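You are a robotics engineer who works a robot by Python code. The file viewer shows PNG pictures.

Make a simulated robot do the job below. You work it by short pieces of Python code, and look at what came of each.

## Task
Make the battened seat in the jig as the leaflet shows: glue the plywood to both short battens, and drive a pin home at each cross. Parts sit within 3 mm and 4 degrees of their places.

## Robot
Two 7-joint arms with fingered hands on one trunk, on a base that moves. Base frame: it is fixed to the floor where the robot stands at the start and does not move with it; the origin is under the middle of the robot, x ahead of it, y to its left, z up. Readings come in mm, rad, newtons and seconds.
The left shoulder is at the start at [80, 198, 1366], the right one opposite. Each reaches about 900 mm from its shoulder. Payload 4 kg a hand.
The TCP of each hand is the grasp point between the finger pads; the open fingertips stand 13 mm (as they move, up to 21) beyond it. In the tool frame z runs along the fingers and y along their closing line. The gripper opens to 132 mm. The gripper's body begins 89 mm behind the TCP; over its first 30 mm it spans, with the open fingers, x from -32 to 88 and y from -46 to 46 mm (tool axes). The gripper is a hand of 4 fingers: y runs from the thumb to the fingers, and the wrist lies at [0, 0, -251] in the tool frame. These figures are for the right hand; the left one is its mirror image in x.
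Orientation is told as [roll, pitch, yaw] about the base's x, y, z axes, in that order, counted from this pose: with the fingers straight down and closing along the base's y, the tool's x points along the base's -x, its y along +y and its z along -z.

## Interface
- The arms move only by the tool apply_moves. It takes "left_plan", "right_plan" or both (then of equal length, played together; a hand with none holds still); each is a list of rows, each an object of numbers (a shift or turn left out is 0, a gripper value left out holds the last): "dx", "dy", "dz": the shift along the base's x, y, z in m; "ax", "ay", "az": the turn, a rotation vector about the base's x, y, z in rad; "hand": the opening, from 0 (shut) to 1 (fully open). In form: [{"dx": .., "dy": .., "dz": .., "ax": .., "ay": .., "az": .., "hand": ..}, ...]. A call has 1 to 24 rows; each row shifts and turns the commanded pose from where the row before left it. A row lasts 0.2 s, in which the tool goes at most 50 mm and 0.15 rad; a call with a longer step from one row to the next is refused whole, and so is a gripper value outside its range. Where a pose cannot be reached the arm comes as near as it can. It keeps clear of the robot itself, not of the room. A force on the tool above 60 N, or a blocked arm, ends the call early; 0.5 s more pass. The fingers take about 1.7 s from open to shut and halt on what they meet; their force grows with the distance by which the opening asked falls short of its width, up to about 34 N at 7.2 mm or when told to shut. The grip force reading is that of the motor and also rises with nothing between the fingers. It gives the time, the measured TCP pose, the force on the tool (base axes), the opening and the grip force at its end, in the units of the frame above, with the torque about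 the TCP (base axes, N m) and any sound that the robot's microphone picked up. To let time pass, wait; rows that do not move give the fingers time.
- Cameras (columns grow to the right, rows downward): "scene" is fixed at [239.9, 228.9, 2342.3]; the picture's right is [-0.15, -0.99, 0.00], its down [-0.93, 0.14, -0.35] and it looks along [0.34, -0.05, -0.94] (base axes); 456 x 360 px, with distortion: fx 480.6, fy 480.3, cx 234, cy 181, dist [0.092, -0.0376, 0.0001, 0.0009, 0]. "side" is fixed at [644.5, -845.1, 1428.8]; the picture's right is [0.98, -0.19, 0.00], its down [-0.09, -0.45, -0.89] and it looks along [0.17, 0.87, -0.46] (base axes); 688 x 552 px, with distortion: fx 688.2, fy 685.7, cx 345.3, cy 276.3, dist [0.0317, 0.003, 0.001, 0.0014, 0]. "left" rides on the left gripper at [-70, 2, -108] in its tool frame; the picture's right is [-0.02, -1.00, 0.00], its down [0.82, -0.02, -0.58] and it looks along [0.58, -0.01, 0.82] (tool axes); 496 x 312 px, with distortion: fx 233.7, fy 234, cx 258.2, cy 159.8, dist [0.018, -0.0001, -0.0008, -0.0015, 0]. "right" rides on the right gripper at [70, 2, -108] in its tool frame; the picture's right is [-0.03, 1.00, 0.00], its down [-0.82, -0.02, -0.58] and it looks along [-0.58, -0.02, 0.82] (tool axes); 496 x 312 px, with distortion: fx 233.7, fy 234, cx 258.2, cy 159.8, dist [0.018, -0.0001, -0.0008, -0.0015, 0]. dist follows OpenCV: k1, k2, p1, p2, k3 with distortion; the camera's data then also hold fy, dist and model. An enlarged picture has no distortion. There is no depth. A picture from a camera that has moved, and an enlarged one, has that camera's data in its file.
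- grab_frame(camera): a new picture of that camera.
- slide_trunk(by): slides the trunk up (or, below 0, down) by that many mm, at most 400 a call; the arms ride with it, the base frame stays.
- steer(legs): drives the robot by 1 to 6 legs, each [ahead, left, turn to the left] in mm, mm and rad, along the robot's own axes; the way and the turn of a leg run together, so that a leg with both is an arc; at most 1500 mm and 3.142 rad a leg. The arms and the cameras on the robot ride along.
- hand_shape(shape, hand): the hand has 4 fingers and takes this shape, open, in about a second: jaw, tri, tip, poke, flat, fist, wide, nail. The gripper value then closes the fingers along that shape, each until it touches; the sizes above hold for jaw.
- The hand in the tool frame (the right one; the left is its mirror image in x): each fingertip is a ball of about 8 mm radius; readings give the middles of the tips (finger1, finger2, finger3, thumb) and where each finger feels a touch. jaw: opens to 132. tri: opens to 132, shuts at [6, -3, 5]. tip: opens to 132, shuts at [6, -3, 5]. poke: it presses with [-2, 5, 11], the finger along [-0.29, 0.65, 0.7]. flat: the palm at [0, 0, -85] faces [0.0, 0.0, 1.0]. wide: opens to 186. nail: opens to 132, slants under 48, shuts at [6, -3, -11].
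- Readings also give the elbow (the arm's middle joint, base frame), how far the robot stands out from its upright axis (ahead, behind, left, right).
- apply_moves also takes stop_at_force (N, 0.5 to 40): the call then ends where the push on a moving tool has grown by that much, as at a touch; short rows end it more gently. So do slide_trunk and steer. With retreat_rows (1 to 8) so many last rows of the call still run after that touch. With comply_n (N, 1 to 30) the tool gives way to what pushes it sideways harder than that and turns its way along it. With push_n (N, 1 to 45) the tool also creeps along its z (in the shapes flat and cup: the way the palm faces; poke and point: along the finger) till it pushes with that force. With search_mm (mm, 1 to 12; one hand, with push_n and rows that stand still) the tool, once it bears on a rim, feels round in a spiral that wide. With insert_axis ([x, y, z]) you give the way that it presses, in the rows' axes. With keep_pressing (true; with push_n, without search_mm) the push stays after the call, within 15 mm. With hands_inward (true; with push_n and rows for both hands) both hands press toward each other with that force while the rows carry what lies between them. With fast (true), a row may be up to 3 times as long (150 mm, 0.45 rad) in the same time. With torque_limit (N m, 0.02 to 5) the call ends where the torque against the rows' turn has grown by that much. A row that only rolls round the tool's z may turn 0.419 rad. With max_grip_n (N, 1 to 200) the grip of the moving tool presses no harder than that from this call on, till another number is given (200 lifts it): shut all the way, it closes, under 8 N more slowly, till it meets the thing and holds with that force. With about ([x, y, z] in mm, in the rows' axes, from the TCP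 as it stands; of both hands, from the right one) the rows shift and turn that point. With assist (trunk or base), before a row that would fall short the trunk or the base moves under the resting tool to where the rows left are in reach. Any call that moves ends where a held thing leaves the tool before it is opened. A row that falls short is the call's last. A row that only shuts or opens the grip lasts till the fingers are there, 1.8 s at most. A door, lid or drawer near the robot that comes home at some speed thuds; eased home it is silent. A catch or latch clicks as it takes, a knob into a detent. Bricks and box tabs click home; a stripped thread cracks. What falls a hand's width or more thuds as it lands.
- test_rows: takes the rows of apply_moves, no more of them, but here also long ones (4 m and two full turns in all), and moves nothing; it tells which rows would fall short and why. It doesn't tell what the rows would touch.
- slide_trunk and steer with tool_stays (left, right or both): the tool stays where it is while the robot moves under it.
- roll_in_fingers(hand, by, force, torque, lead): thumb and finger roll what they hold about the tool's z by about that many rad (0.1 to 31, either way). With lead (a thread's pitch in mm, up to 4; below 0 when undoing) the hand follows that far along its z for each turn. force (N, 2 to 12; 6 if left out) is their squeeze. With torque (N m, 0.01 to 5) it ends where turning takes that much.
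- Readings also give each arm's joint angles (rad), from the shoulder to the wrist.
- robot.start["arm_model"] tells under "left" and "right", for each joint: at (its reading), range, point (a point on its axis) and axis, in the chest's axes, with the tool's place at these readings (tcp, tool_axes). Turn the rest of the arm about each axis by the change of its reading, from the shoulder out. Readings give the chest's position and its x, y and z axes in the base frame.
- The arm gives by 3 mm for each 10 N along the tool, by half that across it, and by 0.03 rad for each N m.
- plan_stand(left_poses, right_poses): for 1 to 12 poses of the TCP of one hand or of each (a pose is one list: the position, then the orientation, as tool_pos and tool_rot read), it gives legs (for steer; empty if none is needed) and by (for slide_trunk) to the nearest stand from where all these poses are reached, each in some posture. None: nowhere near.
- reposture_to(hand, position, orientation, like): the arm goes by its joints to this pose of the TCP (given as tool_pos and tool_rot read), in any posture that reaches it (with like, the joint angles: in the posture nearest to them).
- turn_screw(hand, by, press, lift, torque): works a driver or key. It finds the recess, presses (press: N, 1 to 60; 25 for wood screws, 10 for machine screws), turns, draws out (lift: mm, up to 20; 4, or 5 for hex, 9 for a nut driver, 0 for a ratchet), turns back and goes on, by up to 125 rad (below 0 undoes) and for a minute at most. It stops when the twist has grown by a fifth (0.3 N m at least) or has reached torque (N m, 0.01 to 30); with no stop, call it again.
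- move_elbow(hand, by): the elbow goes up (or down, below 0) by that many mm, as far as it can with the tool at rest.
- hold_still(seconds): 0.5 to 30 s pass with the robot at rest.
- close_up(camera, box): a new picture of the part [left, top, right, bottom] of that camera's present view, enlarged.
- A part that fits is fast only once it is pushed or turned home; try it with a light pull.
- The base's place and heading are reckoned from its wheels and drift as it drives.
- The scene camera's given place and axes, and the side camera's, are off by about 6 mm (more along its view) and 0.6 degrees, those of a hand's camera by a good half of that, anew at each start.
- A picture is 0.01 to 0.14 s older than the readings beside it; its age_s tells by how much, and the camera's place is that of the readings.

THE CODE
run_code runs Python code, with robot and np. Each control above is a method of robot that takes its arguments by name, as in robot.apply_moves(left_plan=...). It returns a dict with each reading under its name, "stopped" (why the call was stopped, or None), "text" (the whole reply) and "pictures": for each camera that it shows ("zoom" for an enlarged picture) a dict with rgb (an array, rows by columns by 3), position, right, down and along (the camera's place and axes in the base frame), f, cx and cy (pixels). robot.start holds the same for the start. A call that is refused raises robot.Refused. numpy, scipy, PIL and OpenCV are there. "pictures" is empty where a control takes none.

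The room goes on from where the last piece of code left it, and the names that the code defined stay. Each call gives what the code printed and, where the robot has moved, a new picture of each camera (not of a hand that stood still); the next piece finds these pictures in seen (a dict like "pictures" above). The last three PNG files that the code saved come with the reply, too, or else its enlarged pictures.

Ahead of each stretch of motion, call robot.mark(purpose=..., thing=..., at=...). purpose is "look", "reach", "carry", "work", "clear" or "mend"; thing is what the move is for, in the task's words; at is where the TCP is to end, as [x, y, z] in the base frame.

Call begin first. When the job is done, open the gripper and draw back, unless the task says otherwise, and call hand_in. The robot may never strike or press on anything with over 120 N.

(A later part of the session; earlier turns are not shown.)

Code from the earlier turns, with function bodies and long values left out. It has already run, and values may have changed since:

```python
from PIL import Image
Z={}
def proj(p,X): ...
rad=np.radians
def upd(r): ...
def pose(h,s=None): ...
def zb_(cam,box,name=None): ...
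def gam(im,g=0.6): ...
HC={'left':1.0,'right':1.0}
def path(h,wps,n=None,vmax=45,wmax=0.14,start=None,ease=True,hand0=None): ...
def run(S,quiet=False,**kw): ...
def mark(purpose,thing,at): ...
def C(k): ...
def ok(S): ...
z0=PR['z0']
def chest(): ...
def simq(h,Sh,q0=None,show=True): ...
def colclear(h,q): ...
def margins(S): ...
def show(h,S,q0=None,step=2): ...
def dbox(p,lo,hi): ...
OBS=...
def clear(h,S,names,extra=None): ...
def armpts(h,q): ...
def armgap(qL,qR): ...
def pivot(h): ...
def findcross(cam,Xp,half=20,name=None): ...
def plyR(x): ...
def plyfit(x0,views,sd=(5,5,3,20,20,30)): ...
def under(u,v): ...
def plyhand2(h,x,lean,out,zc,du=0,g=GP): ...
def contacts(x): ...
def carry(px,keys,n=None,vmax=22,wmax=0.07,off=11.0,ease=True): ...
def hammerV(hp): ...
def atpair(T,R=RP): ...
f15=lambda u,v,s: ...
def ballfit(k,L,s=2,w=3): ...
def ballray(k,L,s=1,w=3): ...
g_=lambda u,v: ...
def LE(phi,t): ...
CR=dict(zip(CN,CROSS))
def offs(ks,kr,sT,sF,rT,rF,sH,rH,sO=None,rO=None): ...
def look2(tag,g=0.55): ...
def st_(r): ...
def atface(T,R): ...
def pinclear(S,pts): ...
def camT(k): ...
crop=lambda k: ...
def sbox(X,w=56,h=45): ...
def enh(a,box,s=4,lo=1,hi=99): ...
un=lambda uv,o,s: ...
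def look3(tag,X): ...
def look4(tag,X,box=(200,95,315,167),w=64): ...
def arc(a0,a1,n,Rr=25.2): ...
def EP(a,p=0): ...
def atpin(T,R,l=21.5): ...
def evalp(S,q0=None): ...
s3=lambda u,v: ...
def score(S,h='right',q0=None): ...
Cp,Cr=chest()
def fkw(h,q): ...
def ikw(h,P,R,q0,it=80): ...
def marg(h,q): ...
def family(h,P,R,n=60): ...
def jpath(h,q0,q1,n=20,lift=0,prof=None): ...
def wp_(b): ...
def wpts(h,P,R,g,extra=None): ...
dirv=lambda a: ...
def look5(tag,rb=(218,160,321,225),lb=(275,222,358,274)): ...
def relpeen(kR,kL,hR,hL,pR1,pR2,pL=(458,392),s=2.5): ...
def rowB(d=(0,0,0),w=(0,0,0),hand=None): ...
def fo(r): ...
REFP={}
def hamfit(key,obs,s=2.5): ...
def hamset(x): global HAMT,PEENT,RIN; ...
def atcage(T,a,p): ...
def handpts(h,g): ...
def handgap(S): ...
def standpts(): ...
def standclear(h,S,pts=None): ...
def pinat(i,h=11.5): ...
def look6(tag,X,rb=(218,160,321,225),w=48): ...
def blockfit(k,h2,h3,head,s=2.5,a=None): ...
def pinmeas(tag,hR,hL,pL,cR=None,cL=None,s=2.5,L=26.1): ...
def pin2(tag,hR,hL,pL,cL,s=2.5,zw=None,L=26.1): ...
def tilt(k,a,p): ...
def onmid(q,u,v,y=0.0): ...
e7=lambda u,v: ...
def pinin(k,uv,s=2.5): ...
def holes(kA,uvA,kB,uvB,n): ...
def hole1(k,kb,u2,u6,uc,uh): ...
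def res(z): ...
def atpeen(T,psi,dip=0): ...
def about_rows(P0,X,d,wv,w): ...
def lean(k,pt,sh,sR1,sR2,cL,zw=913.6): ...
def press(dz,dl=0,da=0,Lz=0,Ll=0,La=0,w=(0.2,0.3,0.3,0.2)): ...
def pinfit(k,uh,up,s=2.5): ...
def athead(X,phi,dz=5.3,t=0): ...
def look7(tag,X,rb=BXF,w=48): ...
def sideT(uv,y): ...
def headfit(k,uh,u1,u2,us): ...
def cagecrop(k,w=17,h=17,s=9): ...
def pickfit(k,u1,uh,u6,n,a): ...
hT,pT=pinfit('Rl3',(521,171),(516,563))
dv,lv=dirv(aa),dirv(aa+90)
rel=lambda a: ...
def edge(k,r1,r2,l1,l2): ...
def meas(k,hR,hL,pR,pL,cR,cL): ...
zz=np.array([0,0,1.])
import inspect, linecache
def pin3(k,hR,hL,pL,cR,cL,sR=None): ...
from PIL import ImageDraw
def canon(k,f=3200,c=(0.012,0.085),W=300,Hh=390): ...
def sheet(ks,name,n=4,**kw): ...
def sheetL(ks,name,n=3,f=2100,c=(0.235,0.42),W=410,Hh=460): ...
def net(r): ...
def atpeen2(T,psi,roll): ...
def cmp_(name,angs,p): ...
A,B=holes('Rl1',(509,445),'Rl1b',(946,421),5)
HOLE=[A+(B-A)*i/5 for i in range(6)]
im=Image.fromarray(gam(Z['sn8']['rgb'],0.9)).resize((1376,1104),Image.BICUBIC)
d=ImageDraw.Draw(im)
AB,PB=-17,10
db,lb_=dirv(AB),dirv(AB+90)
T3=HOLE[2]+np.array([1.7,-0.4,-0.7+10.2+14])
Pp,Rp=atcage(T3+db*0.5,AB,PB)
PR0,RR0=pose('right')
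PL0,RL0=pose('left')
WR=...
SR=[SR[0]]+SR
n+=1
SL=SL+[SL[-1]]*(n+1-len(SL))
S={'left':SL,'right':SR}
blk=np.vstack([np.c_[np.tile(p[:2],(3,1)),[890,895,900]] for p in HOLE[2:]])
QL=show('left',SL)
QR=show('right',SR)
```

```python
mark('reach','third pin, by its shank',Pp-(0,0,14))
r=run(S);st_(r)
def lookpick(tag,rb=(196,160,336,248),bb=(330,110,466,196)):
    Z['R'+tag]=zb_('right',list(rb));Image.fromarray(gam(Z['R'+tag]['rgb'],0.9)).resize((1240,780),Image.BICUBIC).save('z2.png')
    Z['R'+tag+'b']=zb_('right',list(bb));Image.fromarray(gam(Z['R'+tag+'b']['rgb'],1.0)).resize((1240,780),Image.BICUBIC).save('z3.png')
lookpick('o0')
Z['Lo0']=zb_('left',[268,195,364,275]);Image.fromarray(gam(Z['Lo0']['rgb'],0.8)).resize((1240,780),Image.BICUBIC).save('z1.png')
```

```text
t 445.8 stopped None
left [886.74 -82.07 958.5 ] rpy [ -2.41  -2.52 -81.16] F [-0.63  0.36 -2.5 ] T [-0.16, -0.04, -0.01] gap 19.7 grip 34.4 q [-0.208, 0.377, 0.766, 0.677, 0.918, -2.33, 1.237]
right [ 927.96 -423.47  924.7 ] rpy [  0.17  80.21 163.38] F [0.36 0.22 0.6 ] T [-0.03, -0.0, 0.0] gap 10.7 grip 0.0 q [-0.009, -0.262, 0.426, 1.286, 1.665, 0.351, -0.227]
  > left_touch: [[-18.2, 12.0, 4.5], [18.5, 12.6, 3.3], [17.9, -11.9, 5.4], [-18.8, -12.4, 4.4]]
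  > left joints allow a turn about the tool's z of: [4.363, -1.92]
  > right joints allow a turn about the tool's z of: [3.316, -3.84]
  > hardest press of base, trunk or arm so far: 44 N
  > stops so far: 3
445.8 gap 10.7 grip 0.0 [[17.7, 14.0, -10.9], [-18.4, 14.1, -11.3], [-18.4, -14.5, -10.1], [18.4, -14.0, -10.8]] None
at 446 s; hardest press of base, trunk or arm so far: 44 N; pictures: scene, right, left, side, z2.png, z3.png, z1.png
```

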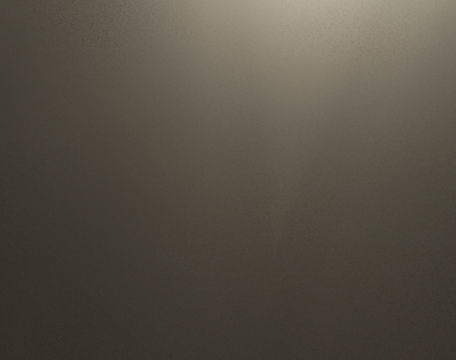

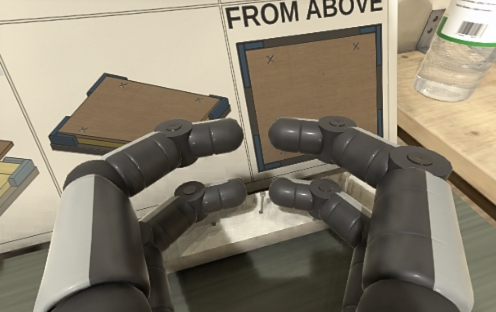

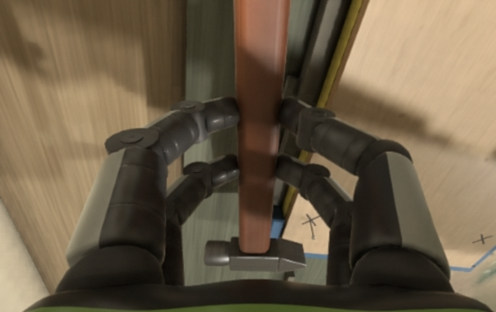

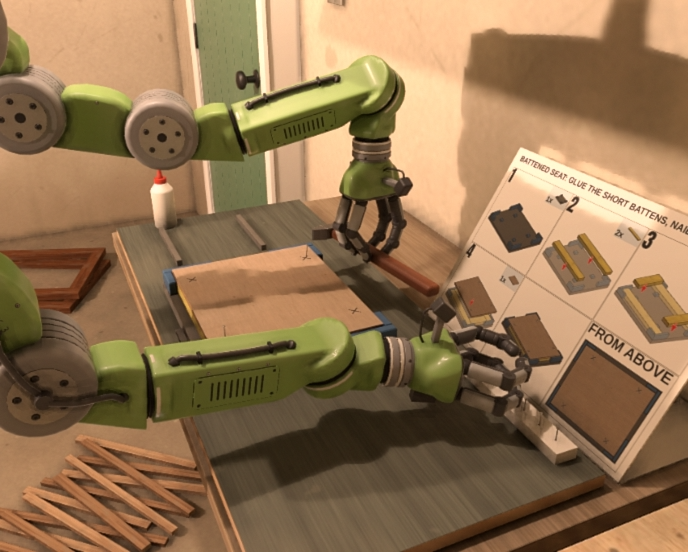

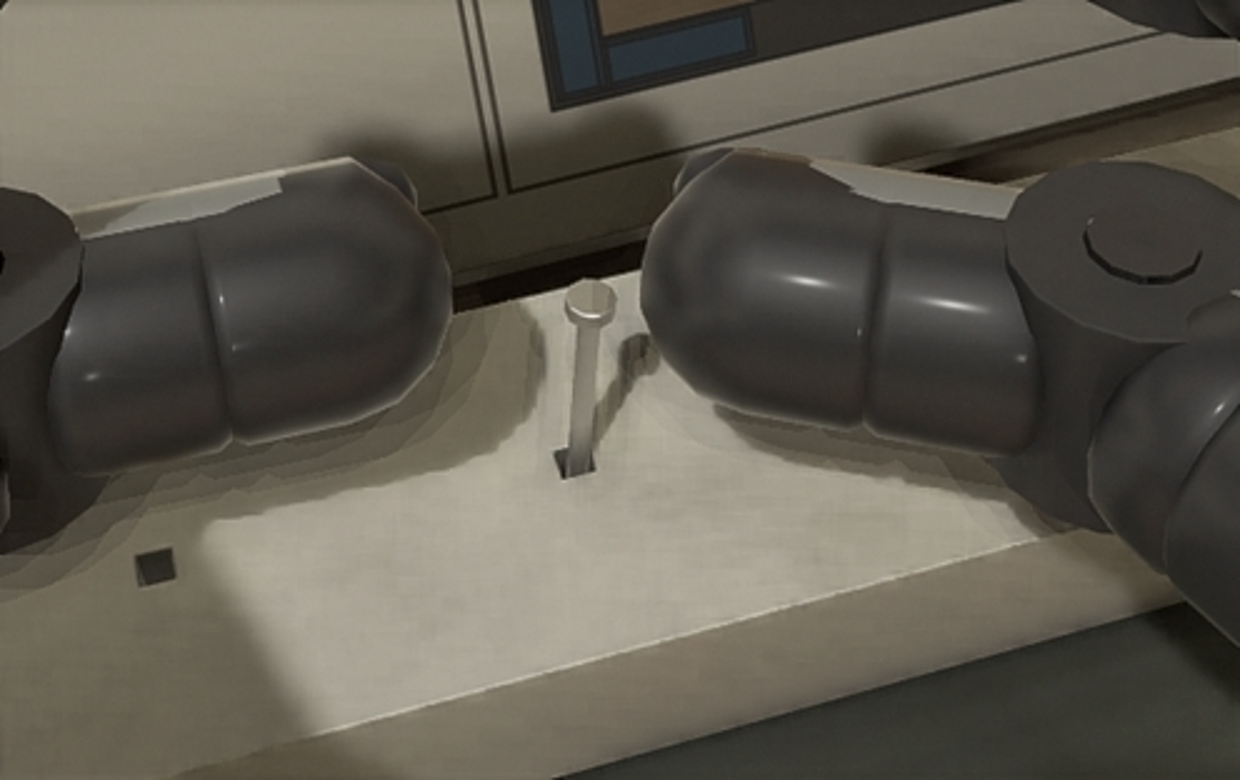

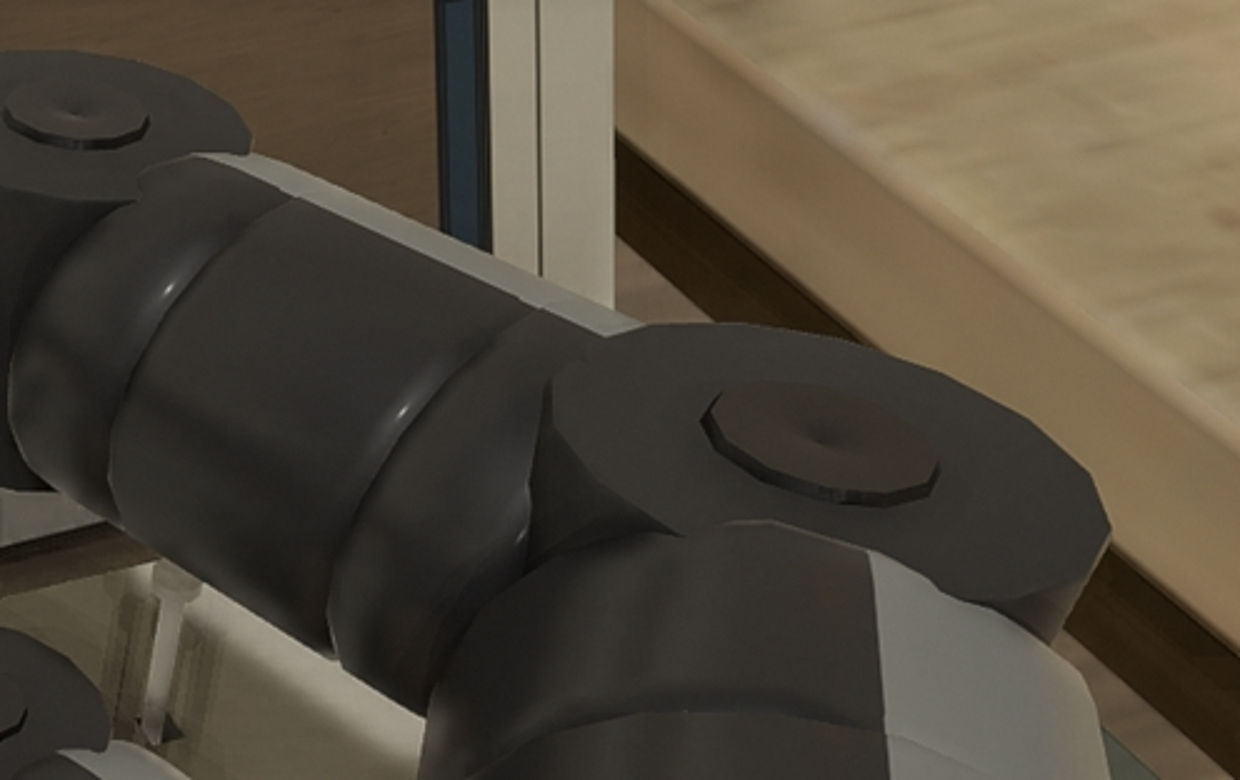

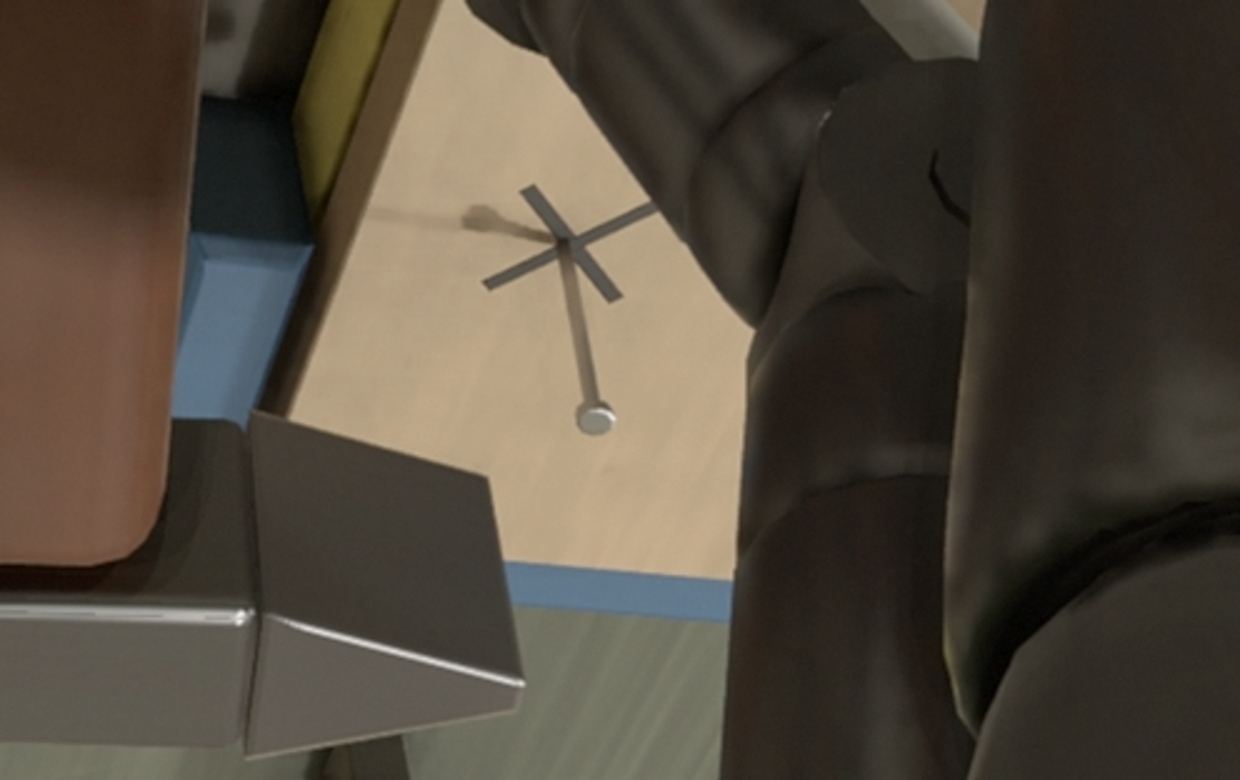

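```python
print(holes('Ro0',(156,566),'Ro0b',(160,729),3))
hc,al,lf=pickfit('Ro0',(574,461),(590,296),(160,729),2,AB)
print(tilt('Ro0',AB,PB))
x=hamfit('Lo0',{'eb':(487,476),'bb':(253,409),'bt':(265,615),'et':(524,685),'bf':(245,759)});hamset(x);print(PEENT)
```

```text
(array([ 917.6 , -391.25,  885.45]), array([ 914.68, -481.2 ,  885.45]))
zb 884.95 hc 23.98 | hole along 3.65 left -1.27 | head along 6.14 left -2.62 | axis along 5.23 left -2.13 [ 916.9 -421.2  885. ] [ 914.6 -481.1  885.7]
[-0.03 -0.16  0.2 ]
in-grip rot deg [-0.9  3.1  1. ] t [-0.1 -0.6 -0.2] res 0.96
world tilt vs hanging ref (about dv, lv, z) deg [ -0.3   4.5 -19.3]
[107.51 -41.38  11.72]
at 446 s; hardest press of base, trunk or arm so far: 44 N; pictures: none, as the robot has not moved
```

```python
d=db*(al-6.6)+lb_*(-1.9)+(0,0,10.3-hc);print(d)
w=[0.25,0.35,0.25,0.1,0.05];wz=[0.12,0.3,0.33,0.18,0.07]
r=upd(robot.apply_moves(right_plan=[rowB(np.r_[d[:2]*a,d[2]*b]) for a,b in zip(w,wz)]+[rowB()]*2));st_(r);fo(r)
lookpick('o1',rb=(196,150,336,238),bb=(310,140,446,226))
```

```text
[ -1.87  -1.42 -13.68]
447.5 gap 10.7 grip 0.1 [[17.7, 14.0, -10.9], [-18.4, 14.1, -11.3], [-18.4, -14.5, -10.1], [18.4, -14.0, -10.8]] None
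left Fmean [ 0.15 -0.04 -2.79] F [ 0.6  0.4 -2.8] T.dv -0.19 T.lv 0.01
right Fmean [-0.51  0.07  0.02] F [0.4 0.  0.1] T.dv 0.02 T.lv 0.00
447.5 None []
at 448 s; hardest press of base, trunk or arm so far: 44 N; pictures: scene, right, side, z2.png, z3.png
```

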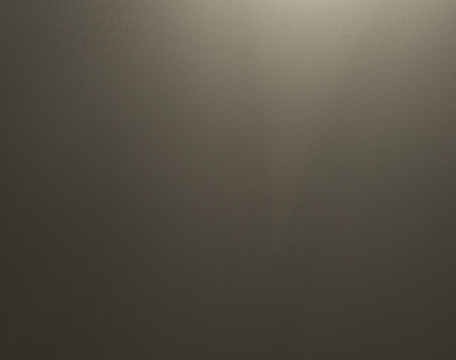

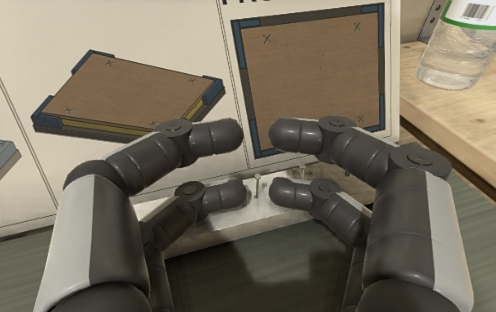

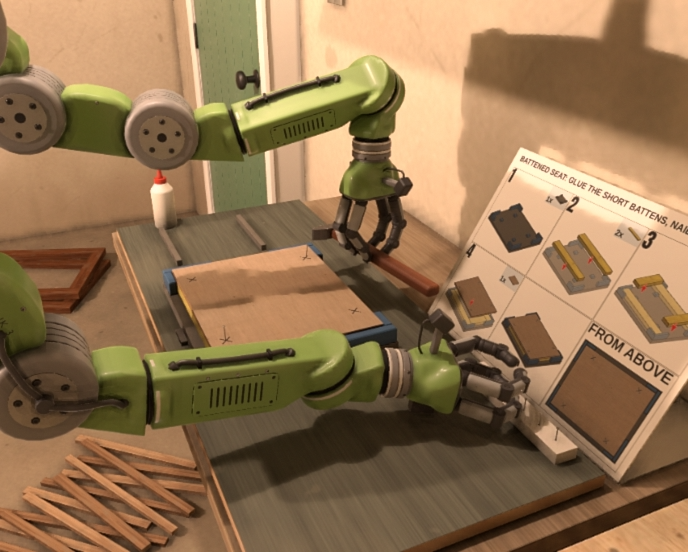

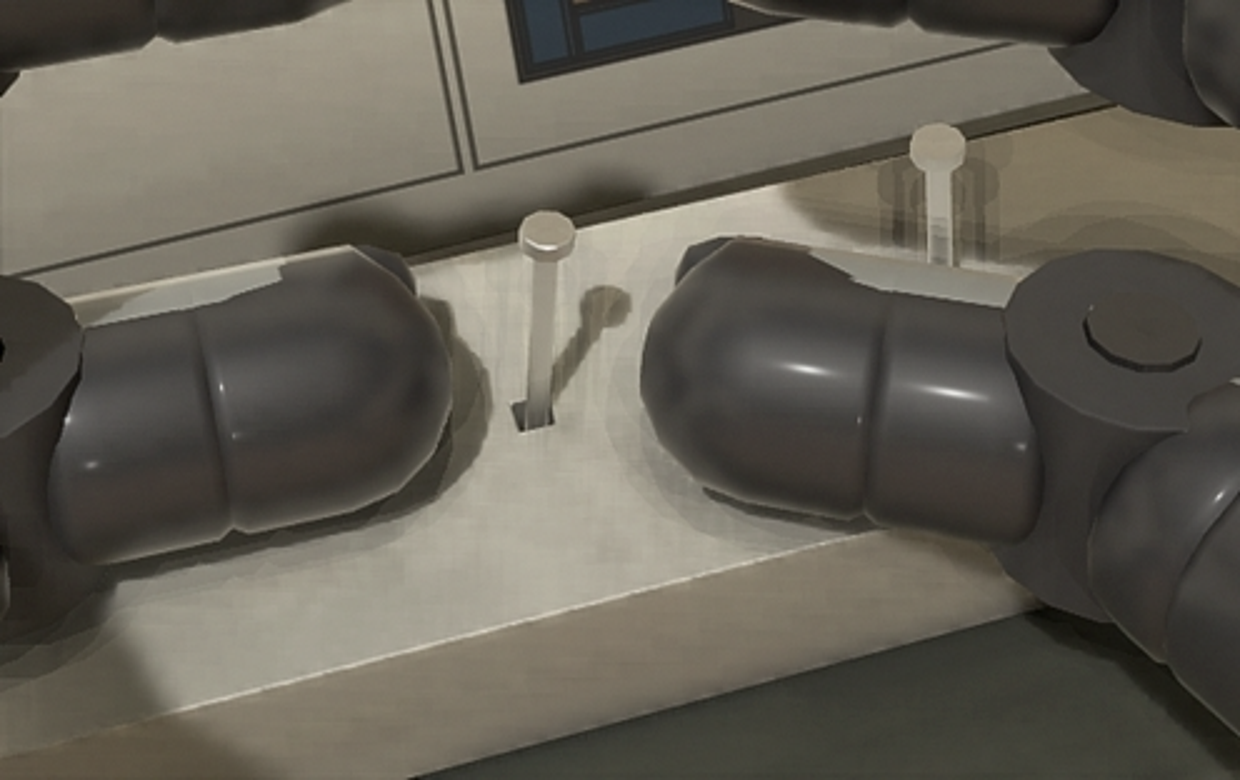

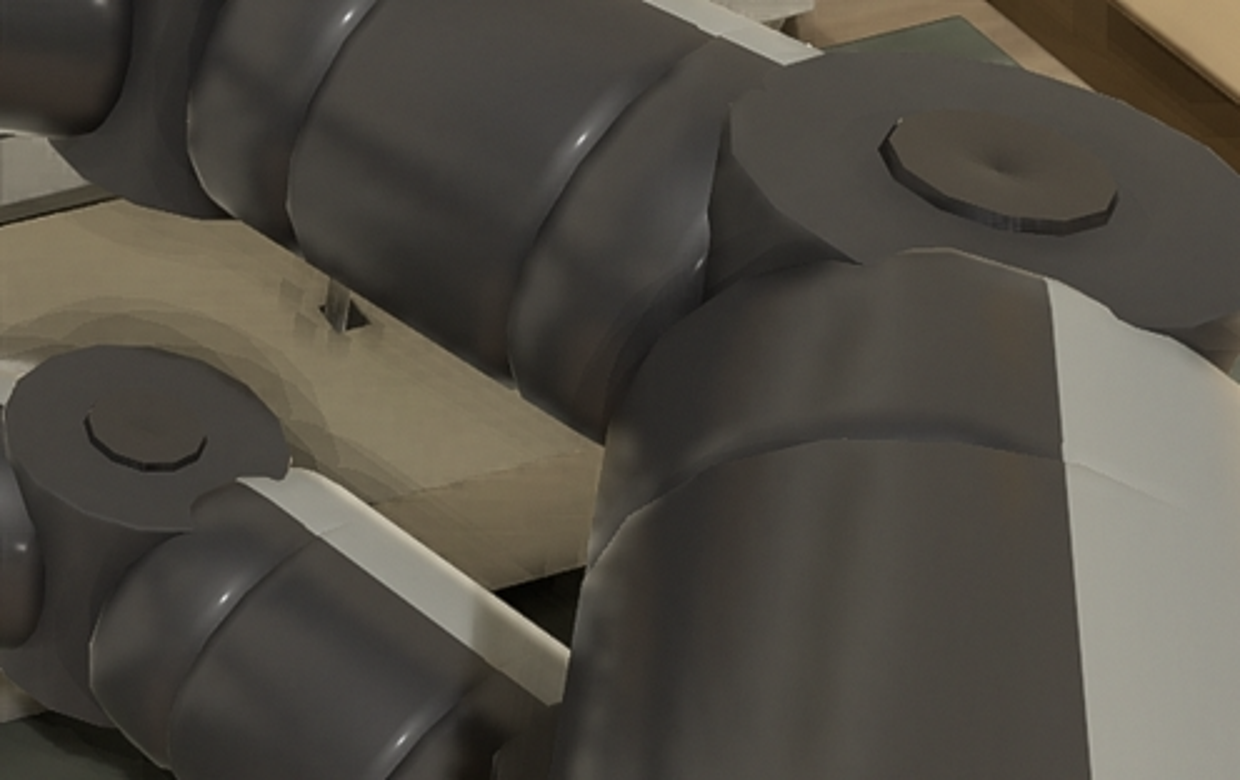

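```python
hc,al,lf=pickfit('Ro1',(533,415),(547,231),(344,316),2,AB)
print('last good pick:');pickfit('Rl1',(509,445),(540,209),(946,421),5,AB)
sheet(['Rl1','Rl2','Ro1'],'z1.png',n=3,c=(-0.006,0.11),W=400,Hh=520,f=2800)
```

```text
zb 884.72 hc 10.04 | hole along 5.26 left 1.27 | head along 7.60 left -0.08 | axis along 6.74 left 0.41 [ 916.5 -420.6  884.7] [ 914.3 -480.4  885.4]
last good pick:
zb 884.67 hc 10.11 | hole along 5.44 left 0.85 | head along 6.87 left -1.03 | axis along 6.35 left -0.34 [ 919.5 -361.8  884.7] [ 914.1 -511.6  885.4]
at 448 s; hardest press of base, trunk or arm so far: 44 N; pictures: z1.png
```

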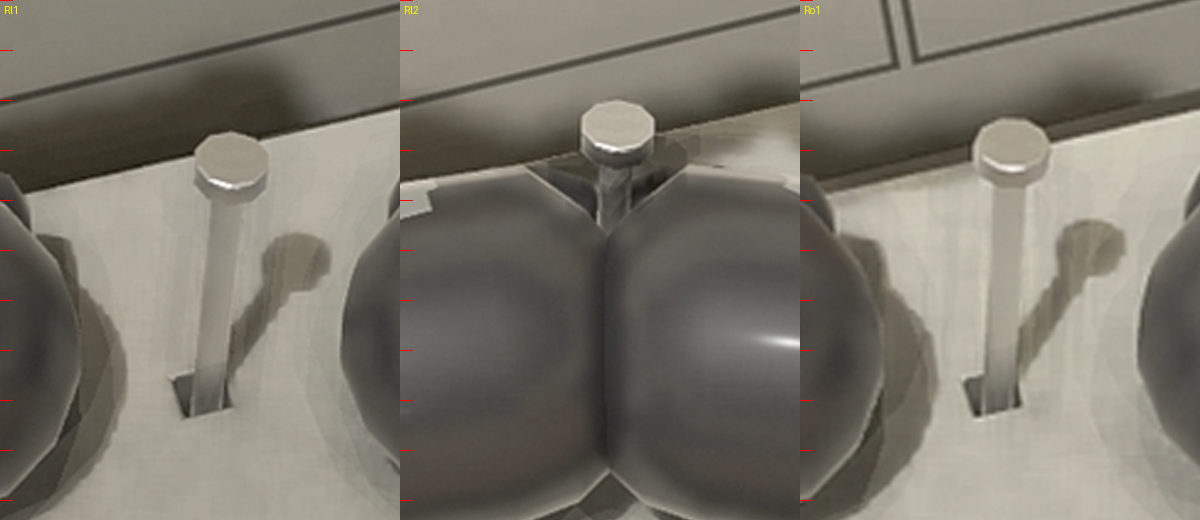

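```python
r=upd(robot.apply_moves(right_plan=[rowB(hand=0.0),rowB(),rowB()],max_grip_n=5.3));HC['right']=0;st_(r);fo(r)
Z['Ro2']=zb_('right',[215,150,317,214]);Image.fromarray(gam(Z['Ro2']['rgb'],0.8)).resize((1240,780),Image.BICUBIC).save('z2.png')
sheet(['Rl2','Rl3','Ro2'],'z1.png',n=3,c=(-0.006,0.09),W=400,Hh=400,f=2800)
```

```text
448.8 gap 0.1 grip 5.0 [[18.3, 6.9, -11.0], [-17.8, 5.2, -10.6], [-18.2, -6.5, -10.7], [18.5, -5.4, -11.2]] [None, [-19.0, 0.3, -5.1], [-20.4, -1.0, -3.9], None]
left Fmean [ 0.09  0.05 -2.69] F [ 0.9 -0.1 -2.5] T.dv -0.21 T.lv 0.03
right Fmean [-0.04  0.26  0.36] F [0.8 0.6 0.8] T.dv -0.04 T.lv 0.01
448.8 None []
at 449 s; hardest press of base, trunk or arm so far: 44 N; pictures: scene, right, side, z2.png, z1.png
```

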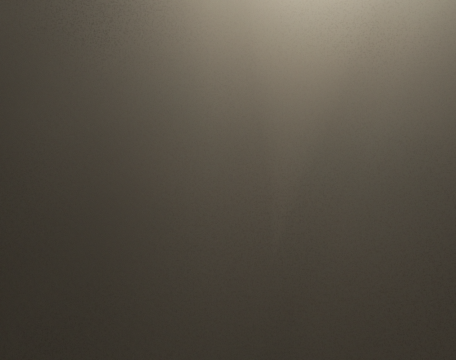

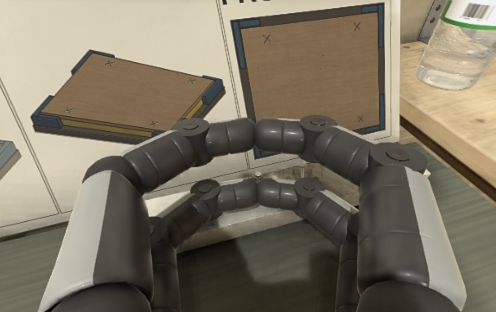

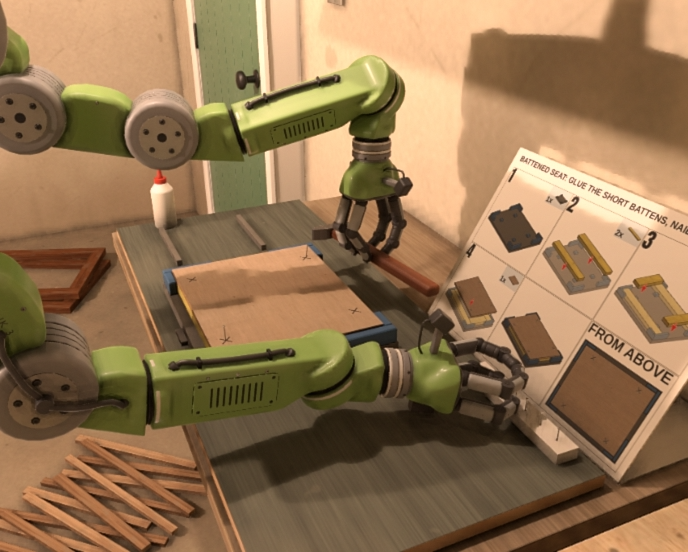

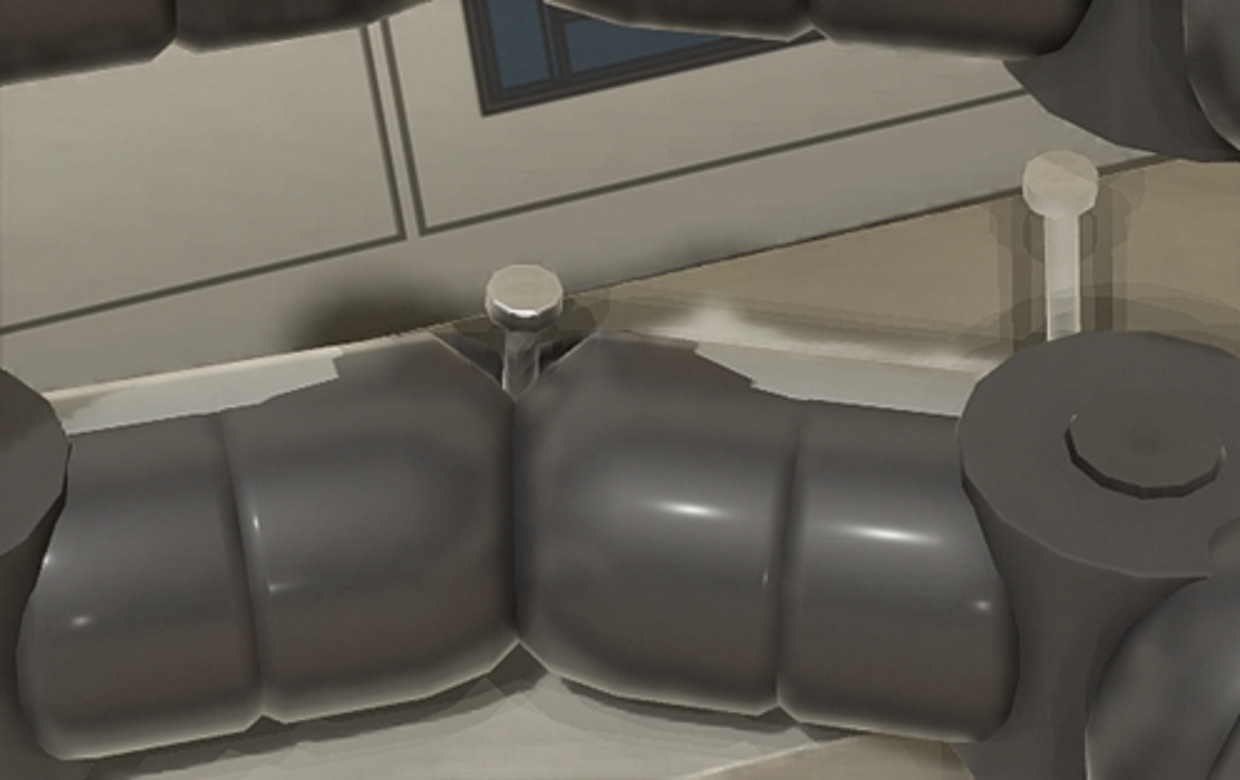

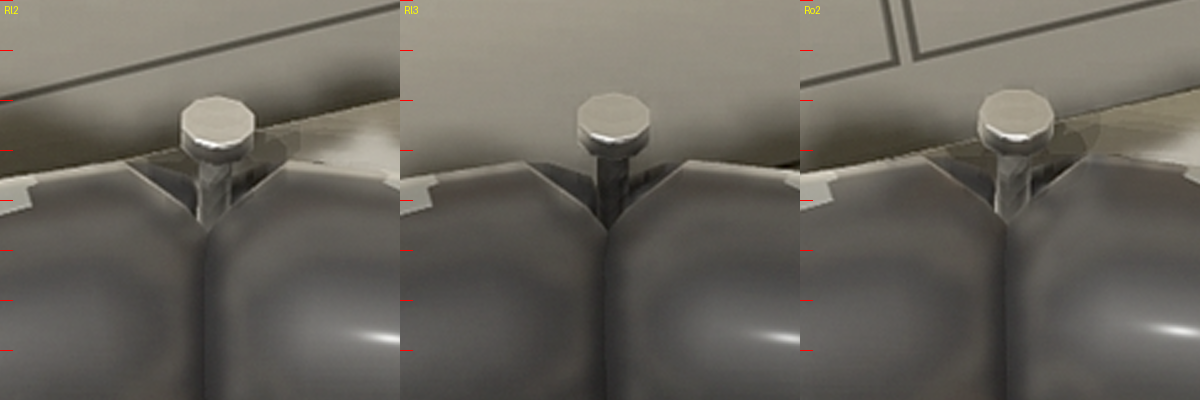

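```python
aa=-18;dv,lv=dirv(aa),dirv(aa+90);PP=6
X0=np.array([CR['FR'][0],CR['FR'][1],913.2])
print('hT,pT',hT,pT)
RE=EP(aa,PP);Pe=X0+(0,0,4)-RE@pT
PR0,RR0=pose('right');PL0,RL0=pose('left')
Pl,Rl=atpeen2(X0+dv*17+(0,0,31.0),aa,2.5);print(Pl,Pe)
lift=[(PR0+np.array([0,0,z_])+db*0.1*z_,RR0,0.0) for z_ in (0,1.5,4.5,9,15,23)]
WR=[(lift[-1][0]+(-22,22,26),EP(-17,10)),((845,-285,978),EP(-17,9)),((815,-205,964),EP(-18,7)),(Pe,RE)]
SR=lift+path('right',WR,start=lift[-1][:2],hand0=0)[1:]
def Lpose(P,psi,roll=2.5): return (np.array(P,float),atpeen2((0,0,0),psi,roll)[1])
SL=path('left',[Lpose((908,-145,972),6),Lpose((906,-235,974),-4),Lpose((866,-303,964),-15),(Pl,Rl)])
print(len(SR),len(SL))
for dly in (7,9,11):
    n=max(len(SR),dly+len(SL))
    S={'right':SR+[SR[-1]]*(n-len(SR)),'left':[SL[0]]*dly+SL+[SL[-1]]*(n-dly-len(SL))}
    QL,QR=simq('left',S['left'],show=False),simq('right',S['right'],show=False)
    print(dly,n,handgap(S),[round(armgap(a,b)) for a,b in zip(QL,QR)])
blk=np.vstack([np.c_[np.tile(p[:2],(3,1)),[890,895,900]] for p in HOLE[3:]])
print(standclear('right',SR),standclear('right',SR,blk),clear('right',SR,['top','leaflet'],np.array([[-38,0,0,1]])));print(standclear('left',SL),clear('left',SL,['top','leaflet'],HAMT));print(margins(S),ok(S))
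```

```text
hT,pT [-9.85  0.2  -4.1 ] [-35.93  -0.73  -3.46]
[ 834.54 -303.67  958.24] [ 818.52 -186.57  952.57]
14 9
7 16 [102 101 101 101 100 100  92  71  50  53  27  32  50  35  19  10] [249, 249, 248, 246, 244, 242, 233, 211, 171, 129, 100, 108, 128, 133, 105, 91]
9 18 [102 101 101 101 100 100  92  71  54  52  62  45  41  48  43  35  19  10] [249, 249, 248, 246, 244, 242, 233, 211, 181, 154, 122, 104, 105, 125, 136, 133, 105, 91]
11 20 [102 101 101 101 100 100  92  71  54  52  58  54  42  43  41  48  43  35  19  10] [249, 249, 248, 246, 244, 242, 233, 211, 181, 154, 125, 102, 97, 108, 113, 125, 136, 133, 105, 91]
[131 131 132 132 134 136 127 102  70  42  24  20  25  27] [  6   6   6   6   8  12  33  68 109 150 192 233 258 266] {'top': array([71, 71, 72, 74, 77, 80, 80, 71, 56, 44, 25, 17,  6, -4]), 'leaflet': array([ 23,  24,  25,  27,  30,  33,  50,  76, 100, 118, 135, 147, 146, 139])}
[ 12  26  57  93 131 168 196 197 195] {'top': array([30, 36, 47, 52, 56, 57, 46, 34, 30]), 'leaflet': array([67, 63, 57, 57, 45, 41, 49, 65, 75])}
right end [-0.86, -0.29, 0.51, 1.26, 1.25, 1.38, -0.33] min [-0.86, -0.52, 0.33, 1.26, 1.25, 0.34, -0.43] max [-0.0, -0.21, 0.62, 1.48, 1.79, 1.38, -0.11] err 0.001
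  column clearance 33
left end [-0.63, 0.65, 0.51, 0.58, 0.78, -2.16, 1.07] min [-0.63, 0.38, 0.3, 0.45, 0.7, -2.33, 1.03] max [-0.21, 0.9, 0.76, 0.67, 0.92, -2.02, 1.23] err 0.0
  column clearance 144
True True
at 449 s; hardest press of base, trunk or arm so far: 44 N; pictures: scene, side
```

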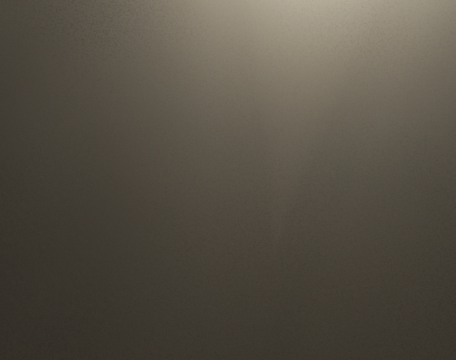

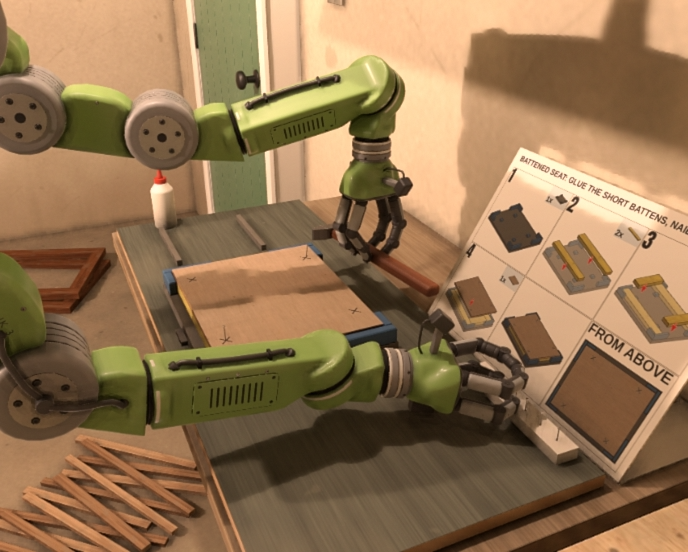

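```python
WR=[(lift[-1][0]+(-22,22,26),EP(-17,10)),((845,-285,982),EP(-17,10)),((815,-205,968),EP(-18,7.5)),(Pe,RE)]
SR=lift+path('right',WR,start=lift[-1][:2],hand0=0)[1:]
dly=9;n=max(len(SR),dly+len(SL))
S={'right':SR+[SR[-1]]*(n-len(SR)),'left':[SL[0]]*dly+SL+[SL[-1]]*(n-dly-len(SL))}
def armpins(h,Sh):
    Q=simq(h,Sh,show=False);pts=standpts();o=[]
    for q in Q:
        a=armpts(h,q);o.append(round((np.linalg.norm(a[:,None,:3]-pts[None],axis=2)-a[:,3:4]).min()))
    return o
ap=armpins('right',SR); print(ap,standclear('right',SR),handgap(S))
if min(ap)>15 and margins(S) and ok(S):
    mark('carry','third pin to the far right cross, hammer brought beside it',Pe)
    r=run(S);st_(r)
    look5('o4',rb=(205,150,325,225),lb=(258,212,374,285))
```

```text
[121, 122, 122, 123, 125, 127, 123, 110, 83, 59, 42, 31, 20, 19, 19] [131 131 132 132 134 136 128 108  81  57  40  29  26  28  27] [102 101 101 101 100 100  93  75  57  53  55  43  33  44  43  35  19  10]
right end [-0.86, -0.3, 0.52, 1.24, 1.25, 1.38, -0.32] min [-0.86, -0.53, 0.33, 1.24, 1.25, 0.34, -0.45] max [-0.0, -0.21, 0.64, 1.48, 1.8, 1.38, -0.11] err 0.001
  column clearance 31
left end [-0.63, 0.65, 0.51, 0.58, 0.78, -2.16, 1.07] min [-0.63, 0.38, 0.3, 0.45, 0.7, -2.33, 1.03] max [-0.21, 0.9, 0.76, 0.67, 0.92, -2.02, 1.23] err 0.0
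  column clearance 144
t 453.4 stopped None
right [ 816.81 -186.95  952.3 ] rpy [ -0.34  83.54 161.71] F [ 0.03 -0.32 -0.7 ] T [0.02, -0.01, 0.03] gap 0.1 grip 4.6 q [-0.866, -0.298, 0.506, 1.272, 1.258, 1.388, -0.34]
left [ 833.83 -303.86  958.1 ] rpy [  -0.46   -1.15 -107.69] F [-0.05 -0.61 -2.8 ] T [-0.15, 0.08, 0.03] gap 19.7 grip 34.6 q [-0.63, 0.644, 0.506, 0.597, 0.778, -2.169, 1.08]
  > left_touch: [[-18.4, 11.9, 4.3], [18.0, 12.6, 4.5], [17.4, -11.7, 5.0], [-17.9, -12.0, 5.4]]
  > right_touch: [-, [-19.0, -0.3, -4.3], [-18.7, -0.3, -3.7], -]
  > left joints allow a turn about the tool's z of: [4.189, -2.094]
  > right joints allow a turn about the tool's z of: [3.316, -2.793]
  > hardest press of base, trunk or arm so far: 44 N
  > stops so far: 3
453.4 gap 0.1 grip 4.6 [[18.3, 6.9, -11.0], [-17.8, 5.2, -10.6], [-18.2, -6.5, -10.7], [18.5, -5.4, -11.2]] [None, [-19.0, -0.3, -4.3], [-18.7, -0.3, -3.7], None]
R [ 816.75 -187.24  952.74] L [ 834.09 -303.67  957.83]
at 453 s; hardest press of base, trunk or arm so far: 44 N; pictures: scene, right, left, side, z2.png, z3.png
```

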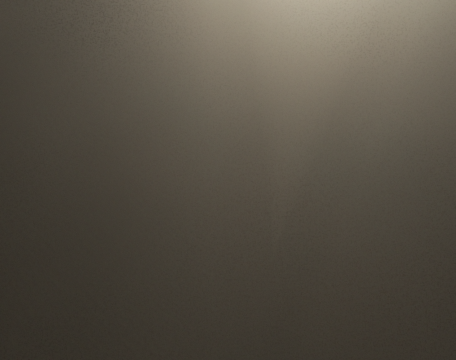

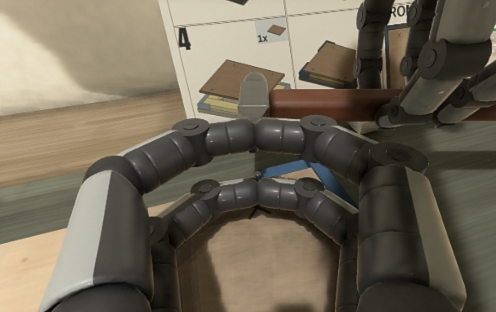

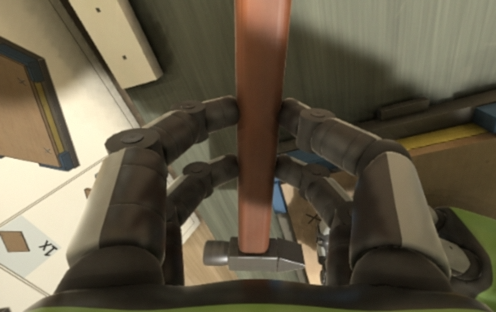

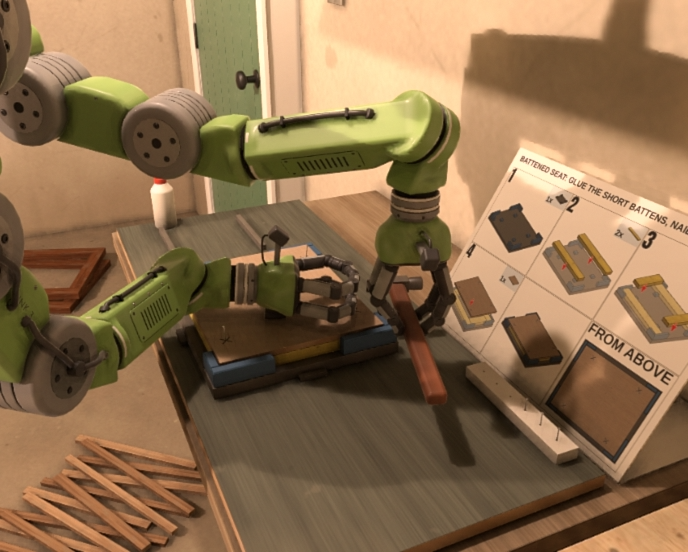

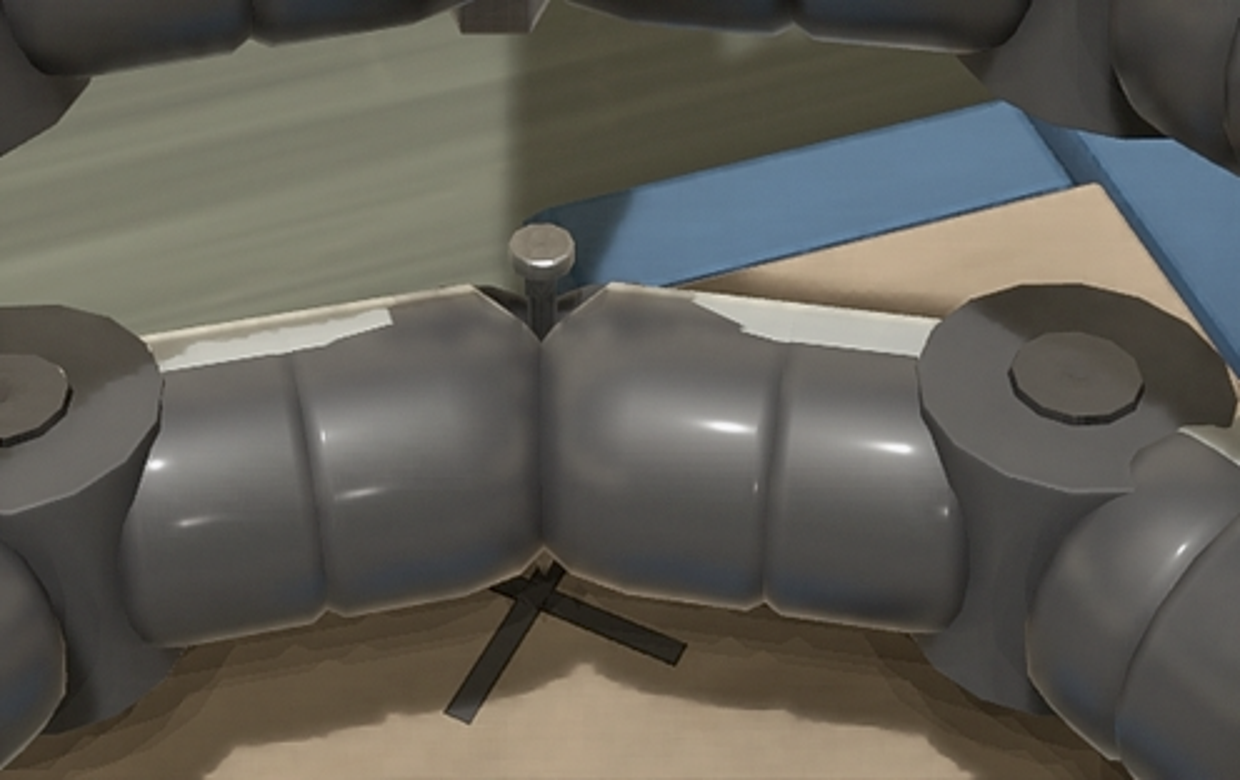

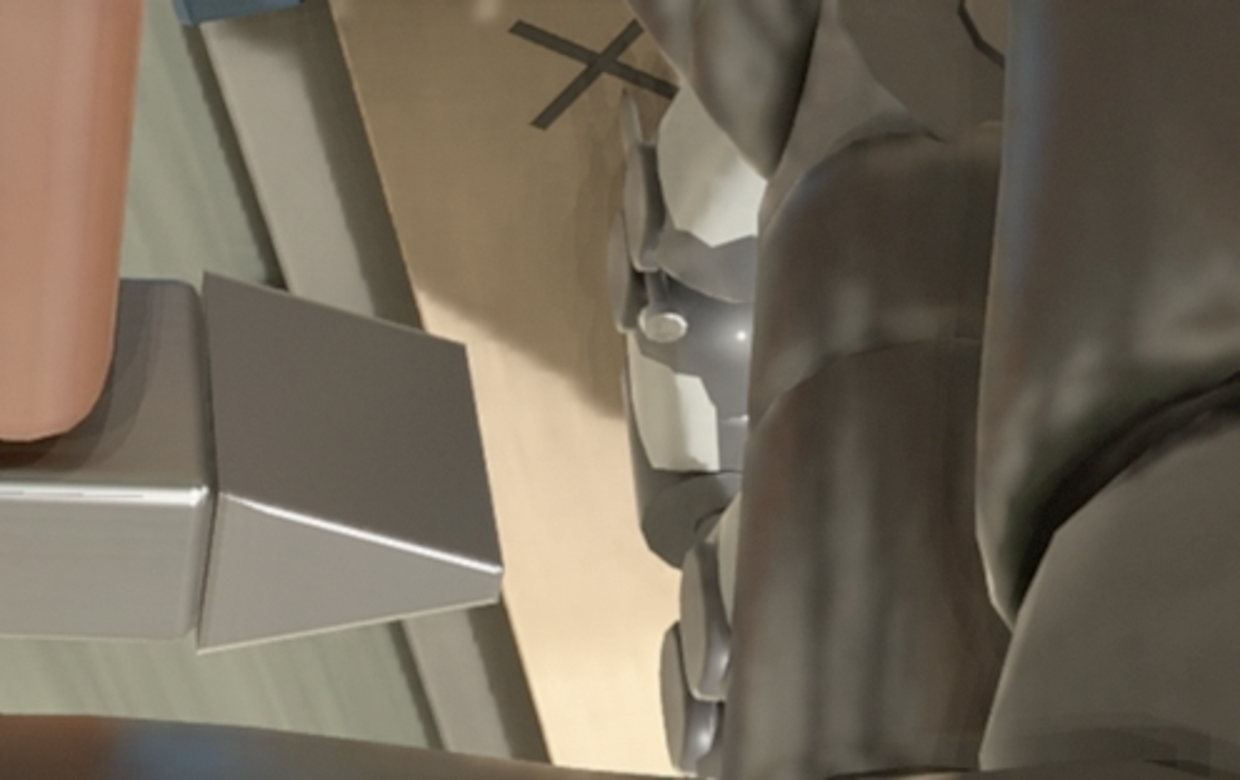

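```python
meas('o4',(541,242),(662,326),(544,580),(625,89),(537,595),(600,62))
hd,m=relpeen('Ro4','Lo4',(541,242),(662,326),(528,32),(461,33),pL=(465,345))
lean('o4',(625,89),(658,305),(541,285),(544,580),(600,62))
x=hamfit('Lo4',{'eb':(465,345),'bb':(205,271),'bt':(220,493),'et':(501,571),'bf':(199,653)});hamset(x);print(PEENT)
PLn,RLn=C('Lo4')['toolf'];u_=RLn@RIN@(REFP['et']-REFP['eb']);print('edge by fit',np.degrees([u_@dv/u_[2],u_@lv/u_[2]]),tilt('Ro4',aa,6))
pe=PLn+RLn@PEENT;print('peen by fit',pe,[(pe-hd)@dv,(pe-hd)@lv,(pe-hd)[2]])
print(pinfit('Ro4',(541,242),(544,580)))
```

```text
errs [0.5, 0.5] [0.3, 0.3] [0.4, 0.4] len 26.0 cross [ 811.62 -184.59  913.51]
point-cross [-1.51 -0.48  3.53] head-point [ 2.65 -0.65 25.86] head-balls [ 8.7  -0.19  6.77]
head [ 812.36 -186.02  942.9 ] [0.5, 0.5] peen along 16.16 left 2.66 up 1.42 [0.4, 0.4]
o4 lean along 5.7 left -1.1 deg | along if no side lean 5.4 point-cross [-2.89  3.54]
in-grip rot deg [-1.   3.3  1.3] t [ 0.2 -0.2  0.3] res 0.87
world tilt vs hanging ref (about dv, lv, z) deg [  1.    3.1 -46.1]
[108.04 -40.49  11.82]
edge by fit [0.81 0.09] [0.04 0.46 0.09]
peen by fit [ 828.28 -188.64  944.16] [np.float64(15.953322917650882), np.float64(2.432228976840287), np.float64(1.2568386605171327)]
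head [-9.32 -0.09 -4.02] point [-35.41  -0.61  -3.65] tilt 0.8
(array([-9.32, -0.09, -4.02]), array([-35.41,  -0.61,  -3.65]))
at 453 s; hardest press of base, trunk or arm so far: 44 N; pictures: none, as the robot has not moved
```

```python
PRn,RRn=C('Ro4')['toolf'];pt=PRn+RRn@np.array([-35.4,-0.6,-3.65])
w=[0.2,0.33,0.3,0.17]
Rr=about_rows(PRn,pt,1.5*dv+0.5*lv-1.5*zz,-lv*rad(1.0)-dv*rad(1.0),w)
L=about_rows(PLn,pe,-12.0*dv-1.6*lv-1.9*zz,lv*rad(2.7),w)
mark('carry','pin point onto the far right cross',PRn+1.5*dv-3.5*zz)
r=upd(robot.apply_moves(left_plan=L+[rowB()]*2,right_plan=Rr+[rowB()]*2));fo(r);st_(r)
look5('o5',(215,150,317,214),(268,214,364,274))
```

```text
left Fmean [-0.18 -0.27 -2.56] F [ 0.2  0.6 -2.2] T.dv -0.21 T.lv -0.01
right Fmean [-0.06  0.11 -0.18] F [ 0.   1.  -0.4] T.dv 0.04 T.lv -0.03
454.7 None []
454.7 gap 0.1 grip 4.8 [[18.3, 6.9, -11.0], [-17.8, 5.2, -10.6], [-18.2, -6.5, -10.7], [18.5, -5.4, -11.2]] [None, [-18.0, 0.2, -4.1], [-19.3, 0.0, -3.1], None]
R [ 818.6  -185.85  952.34] L [ 822.86 -301.75  953.53]
at 455 s; hardest press of base, trunk or arm so far: 44 N; pictures: scene, right, left, side, z2.png, z3.png
```

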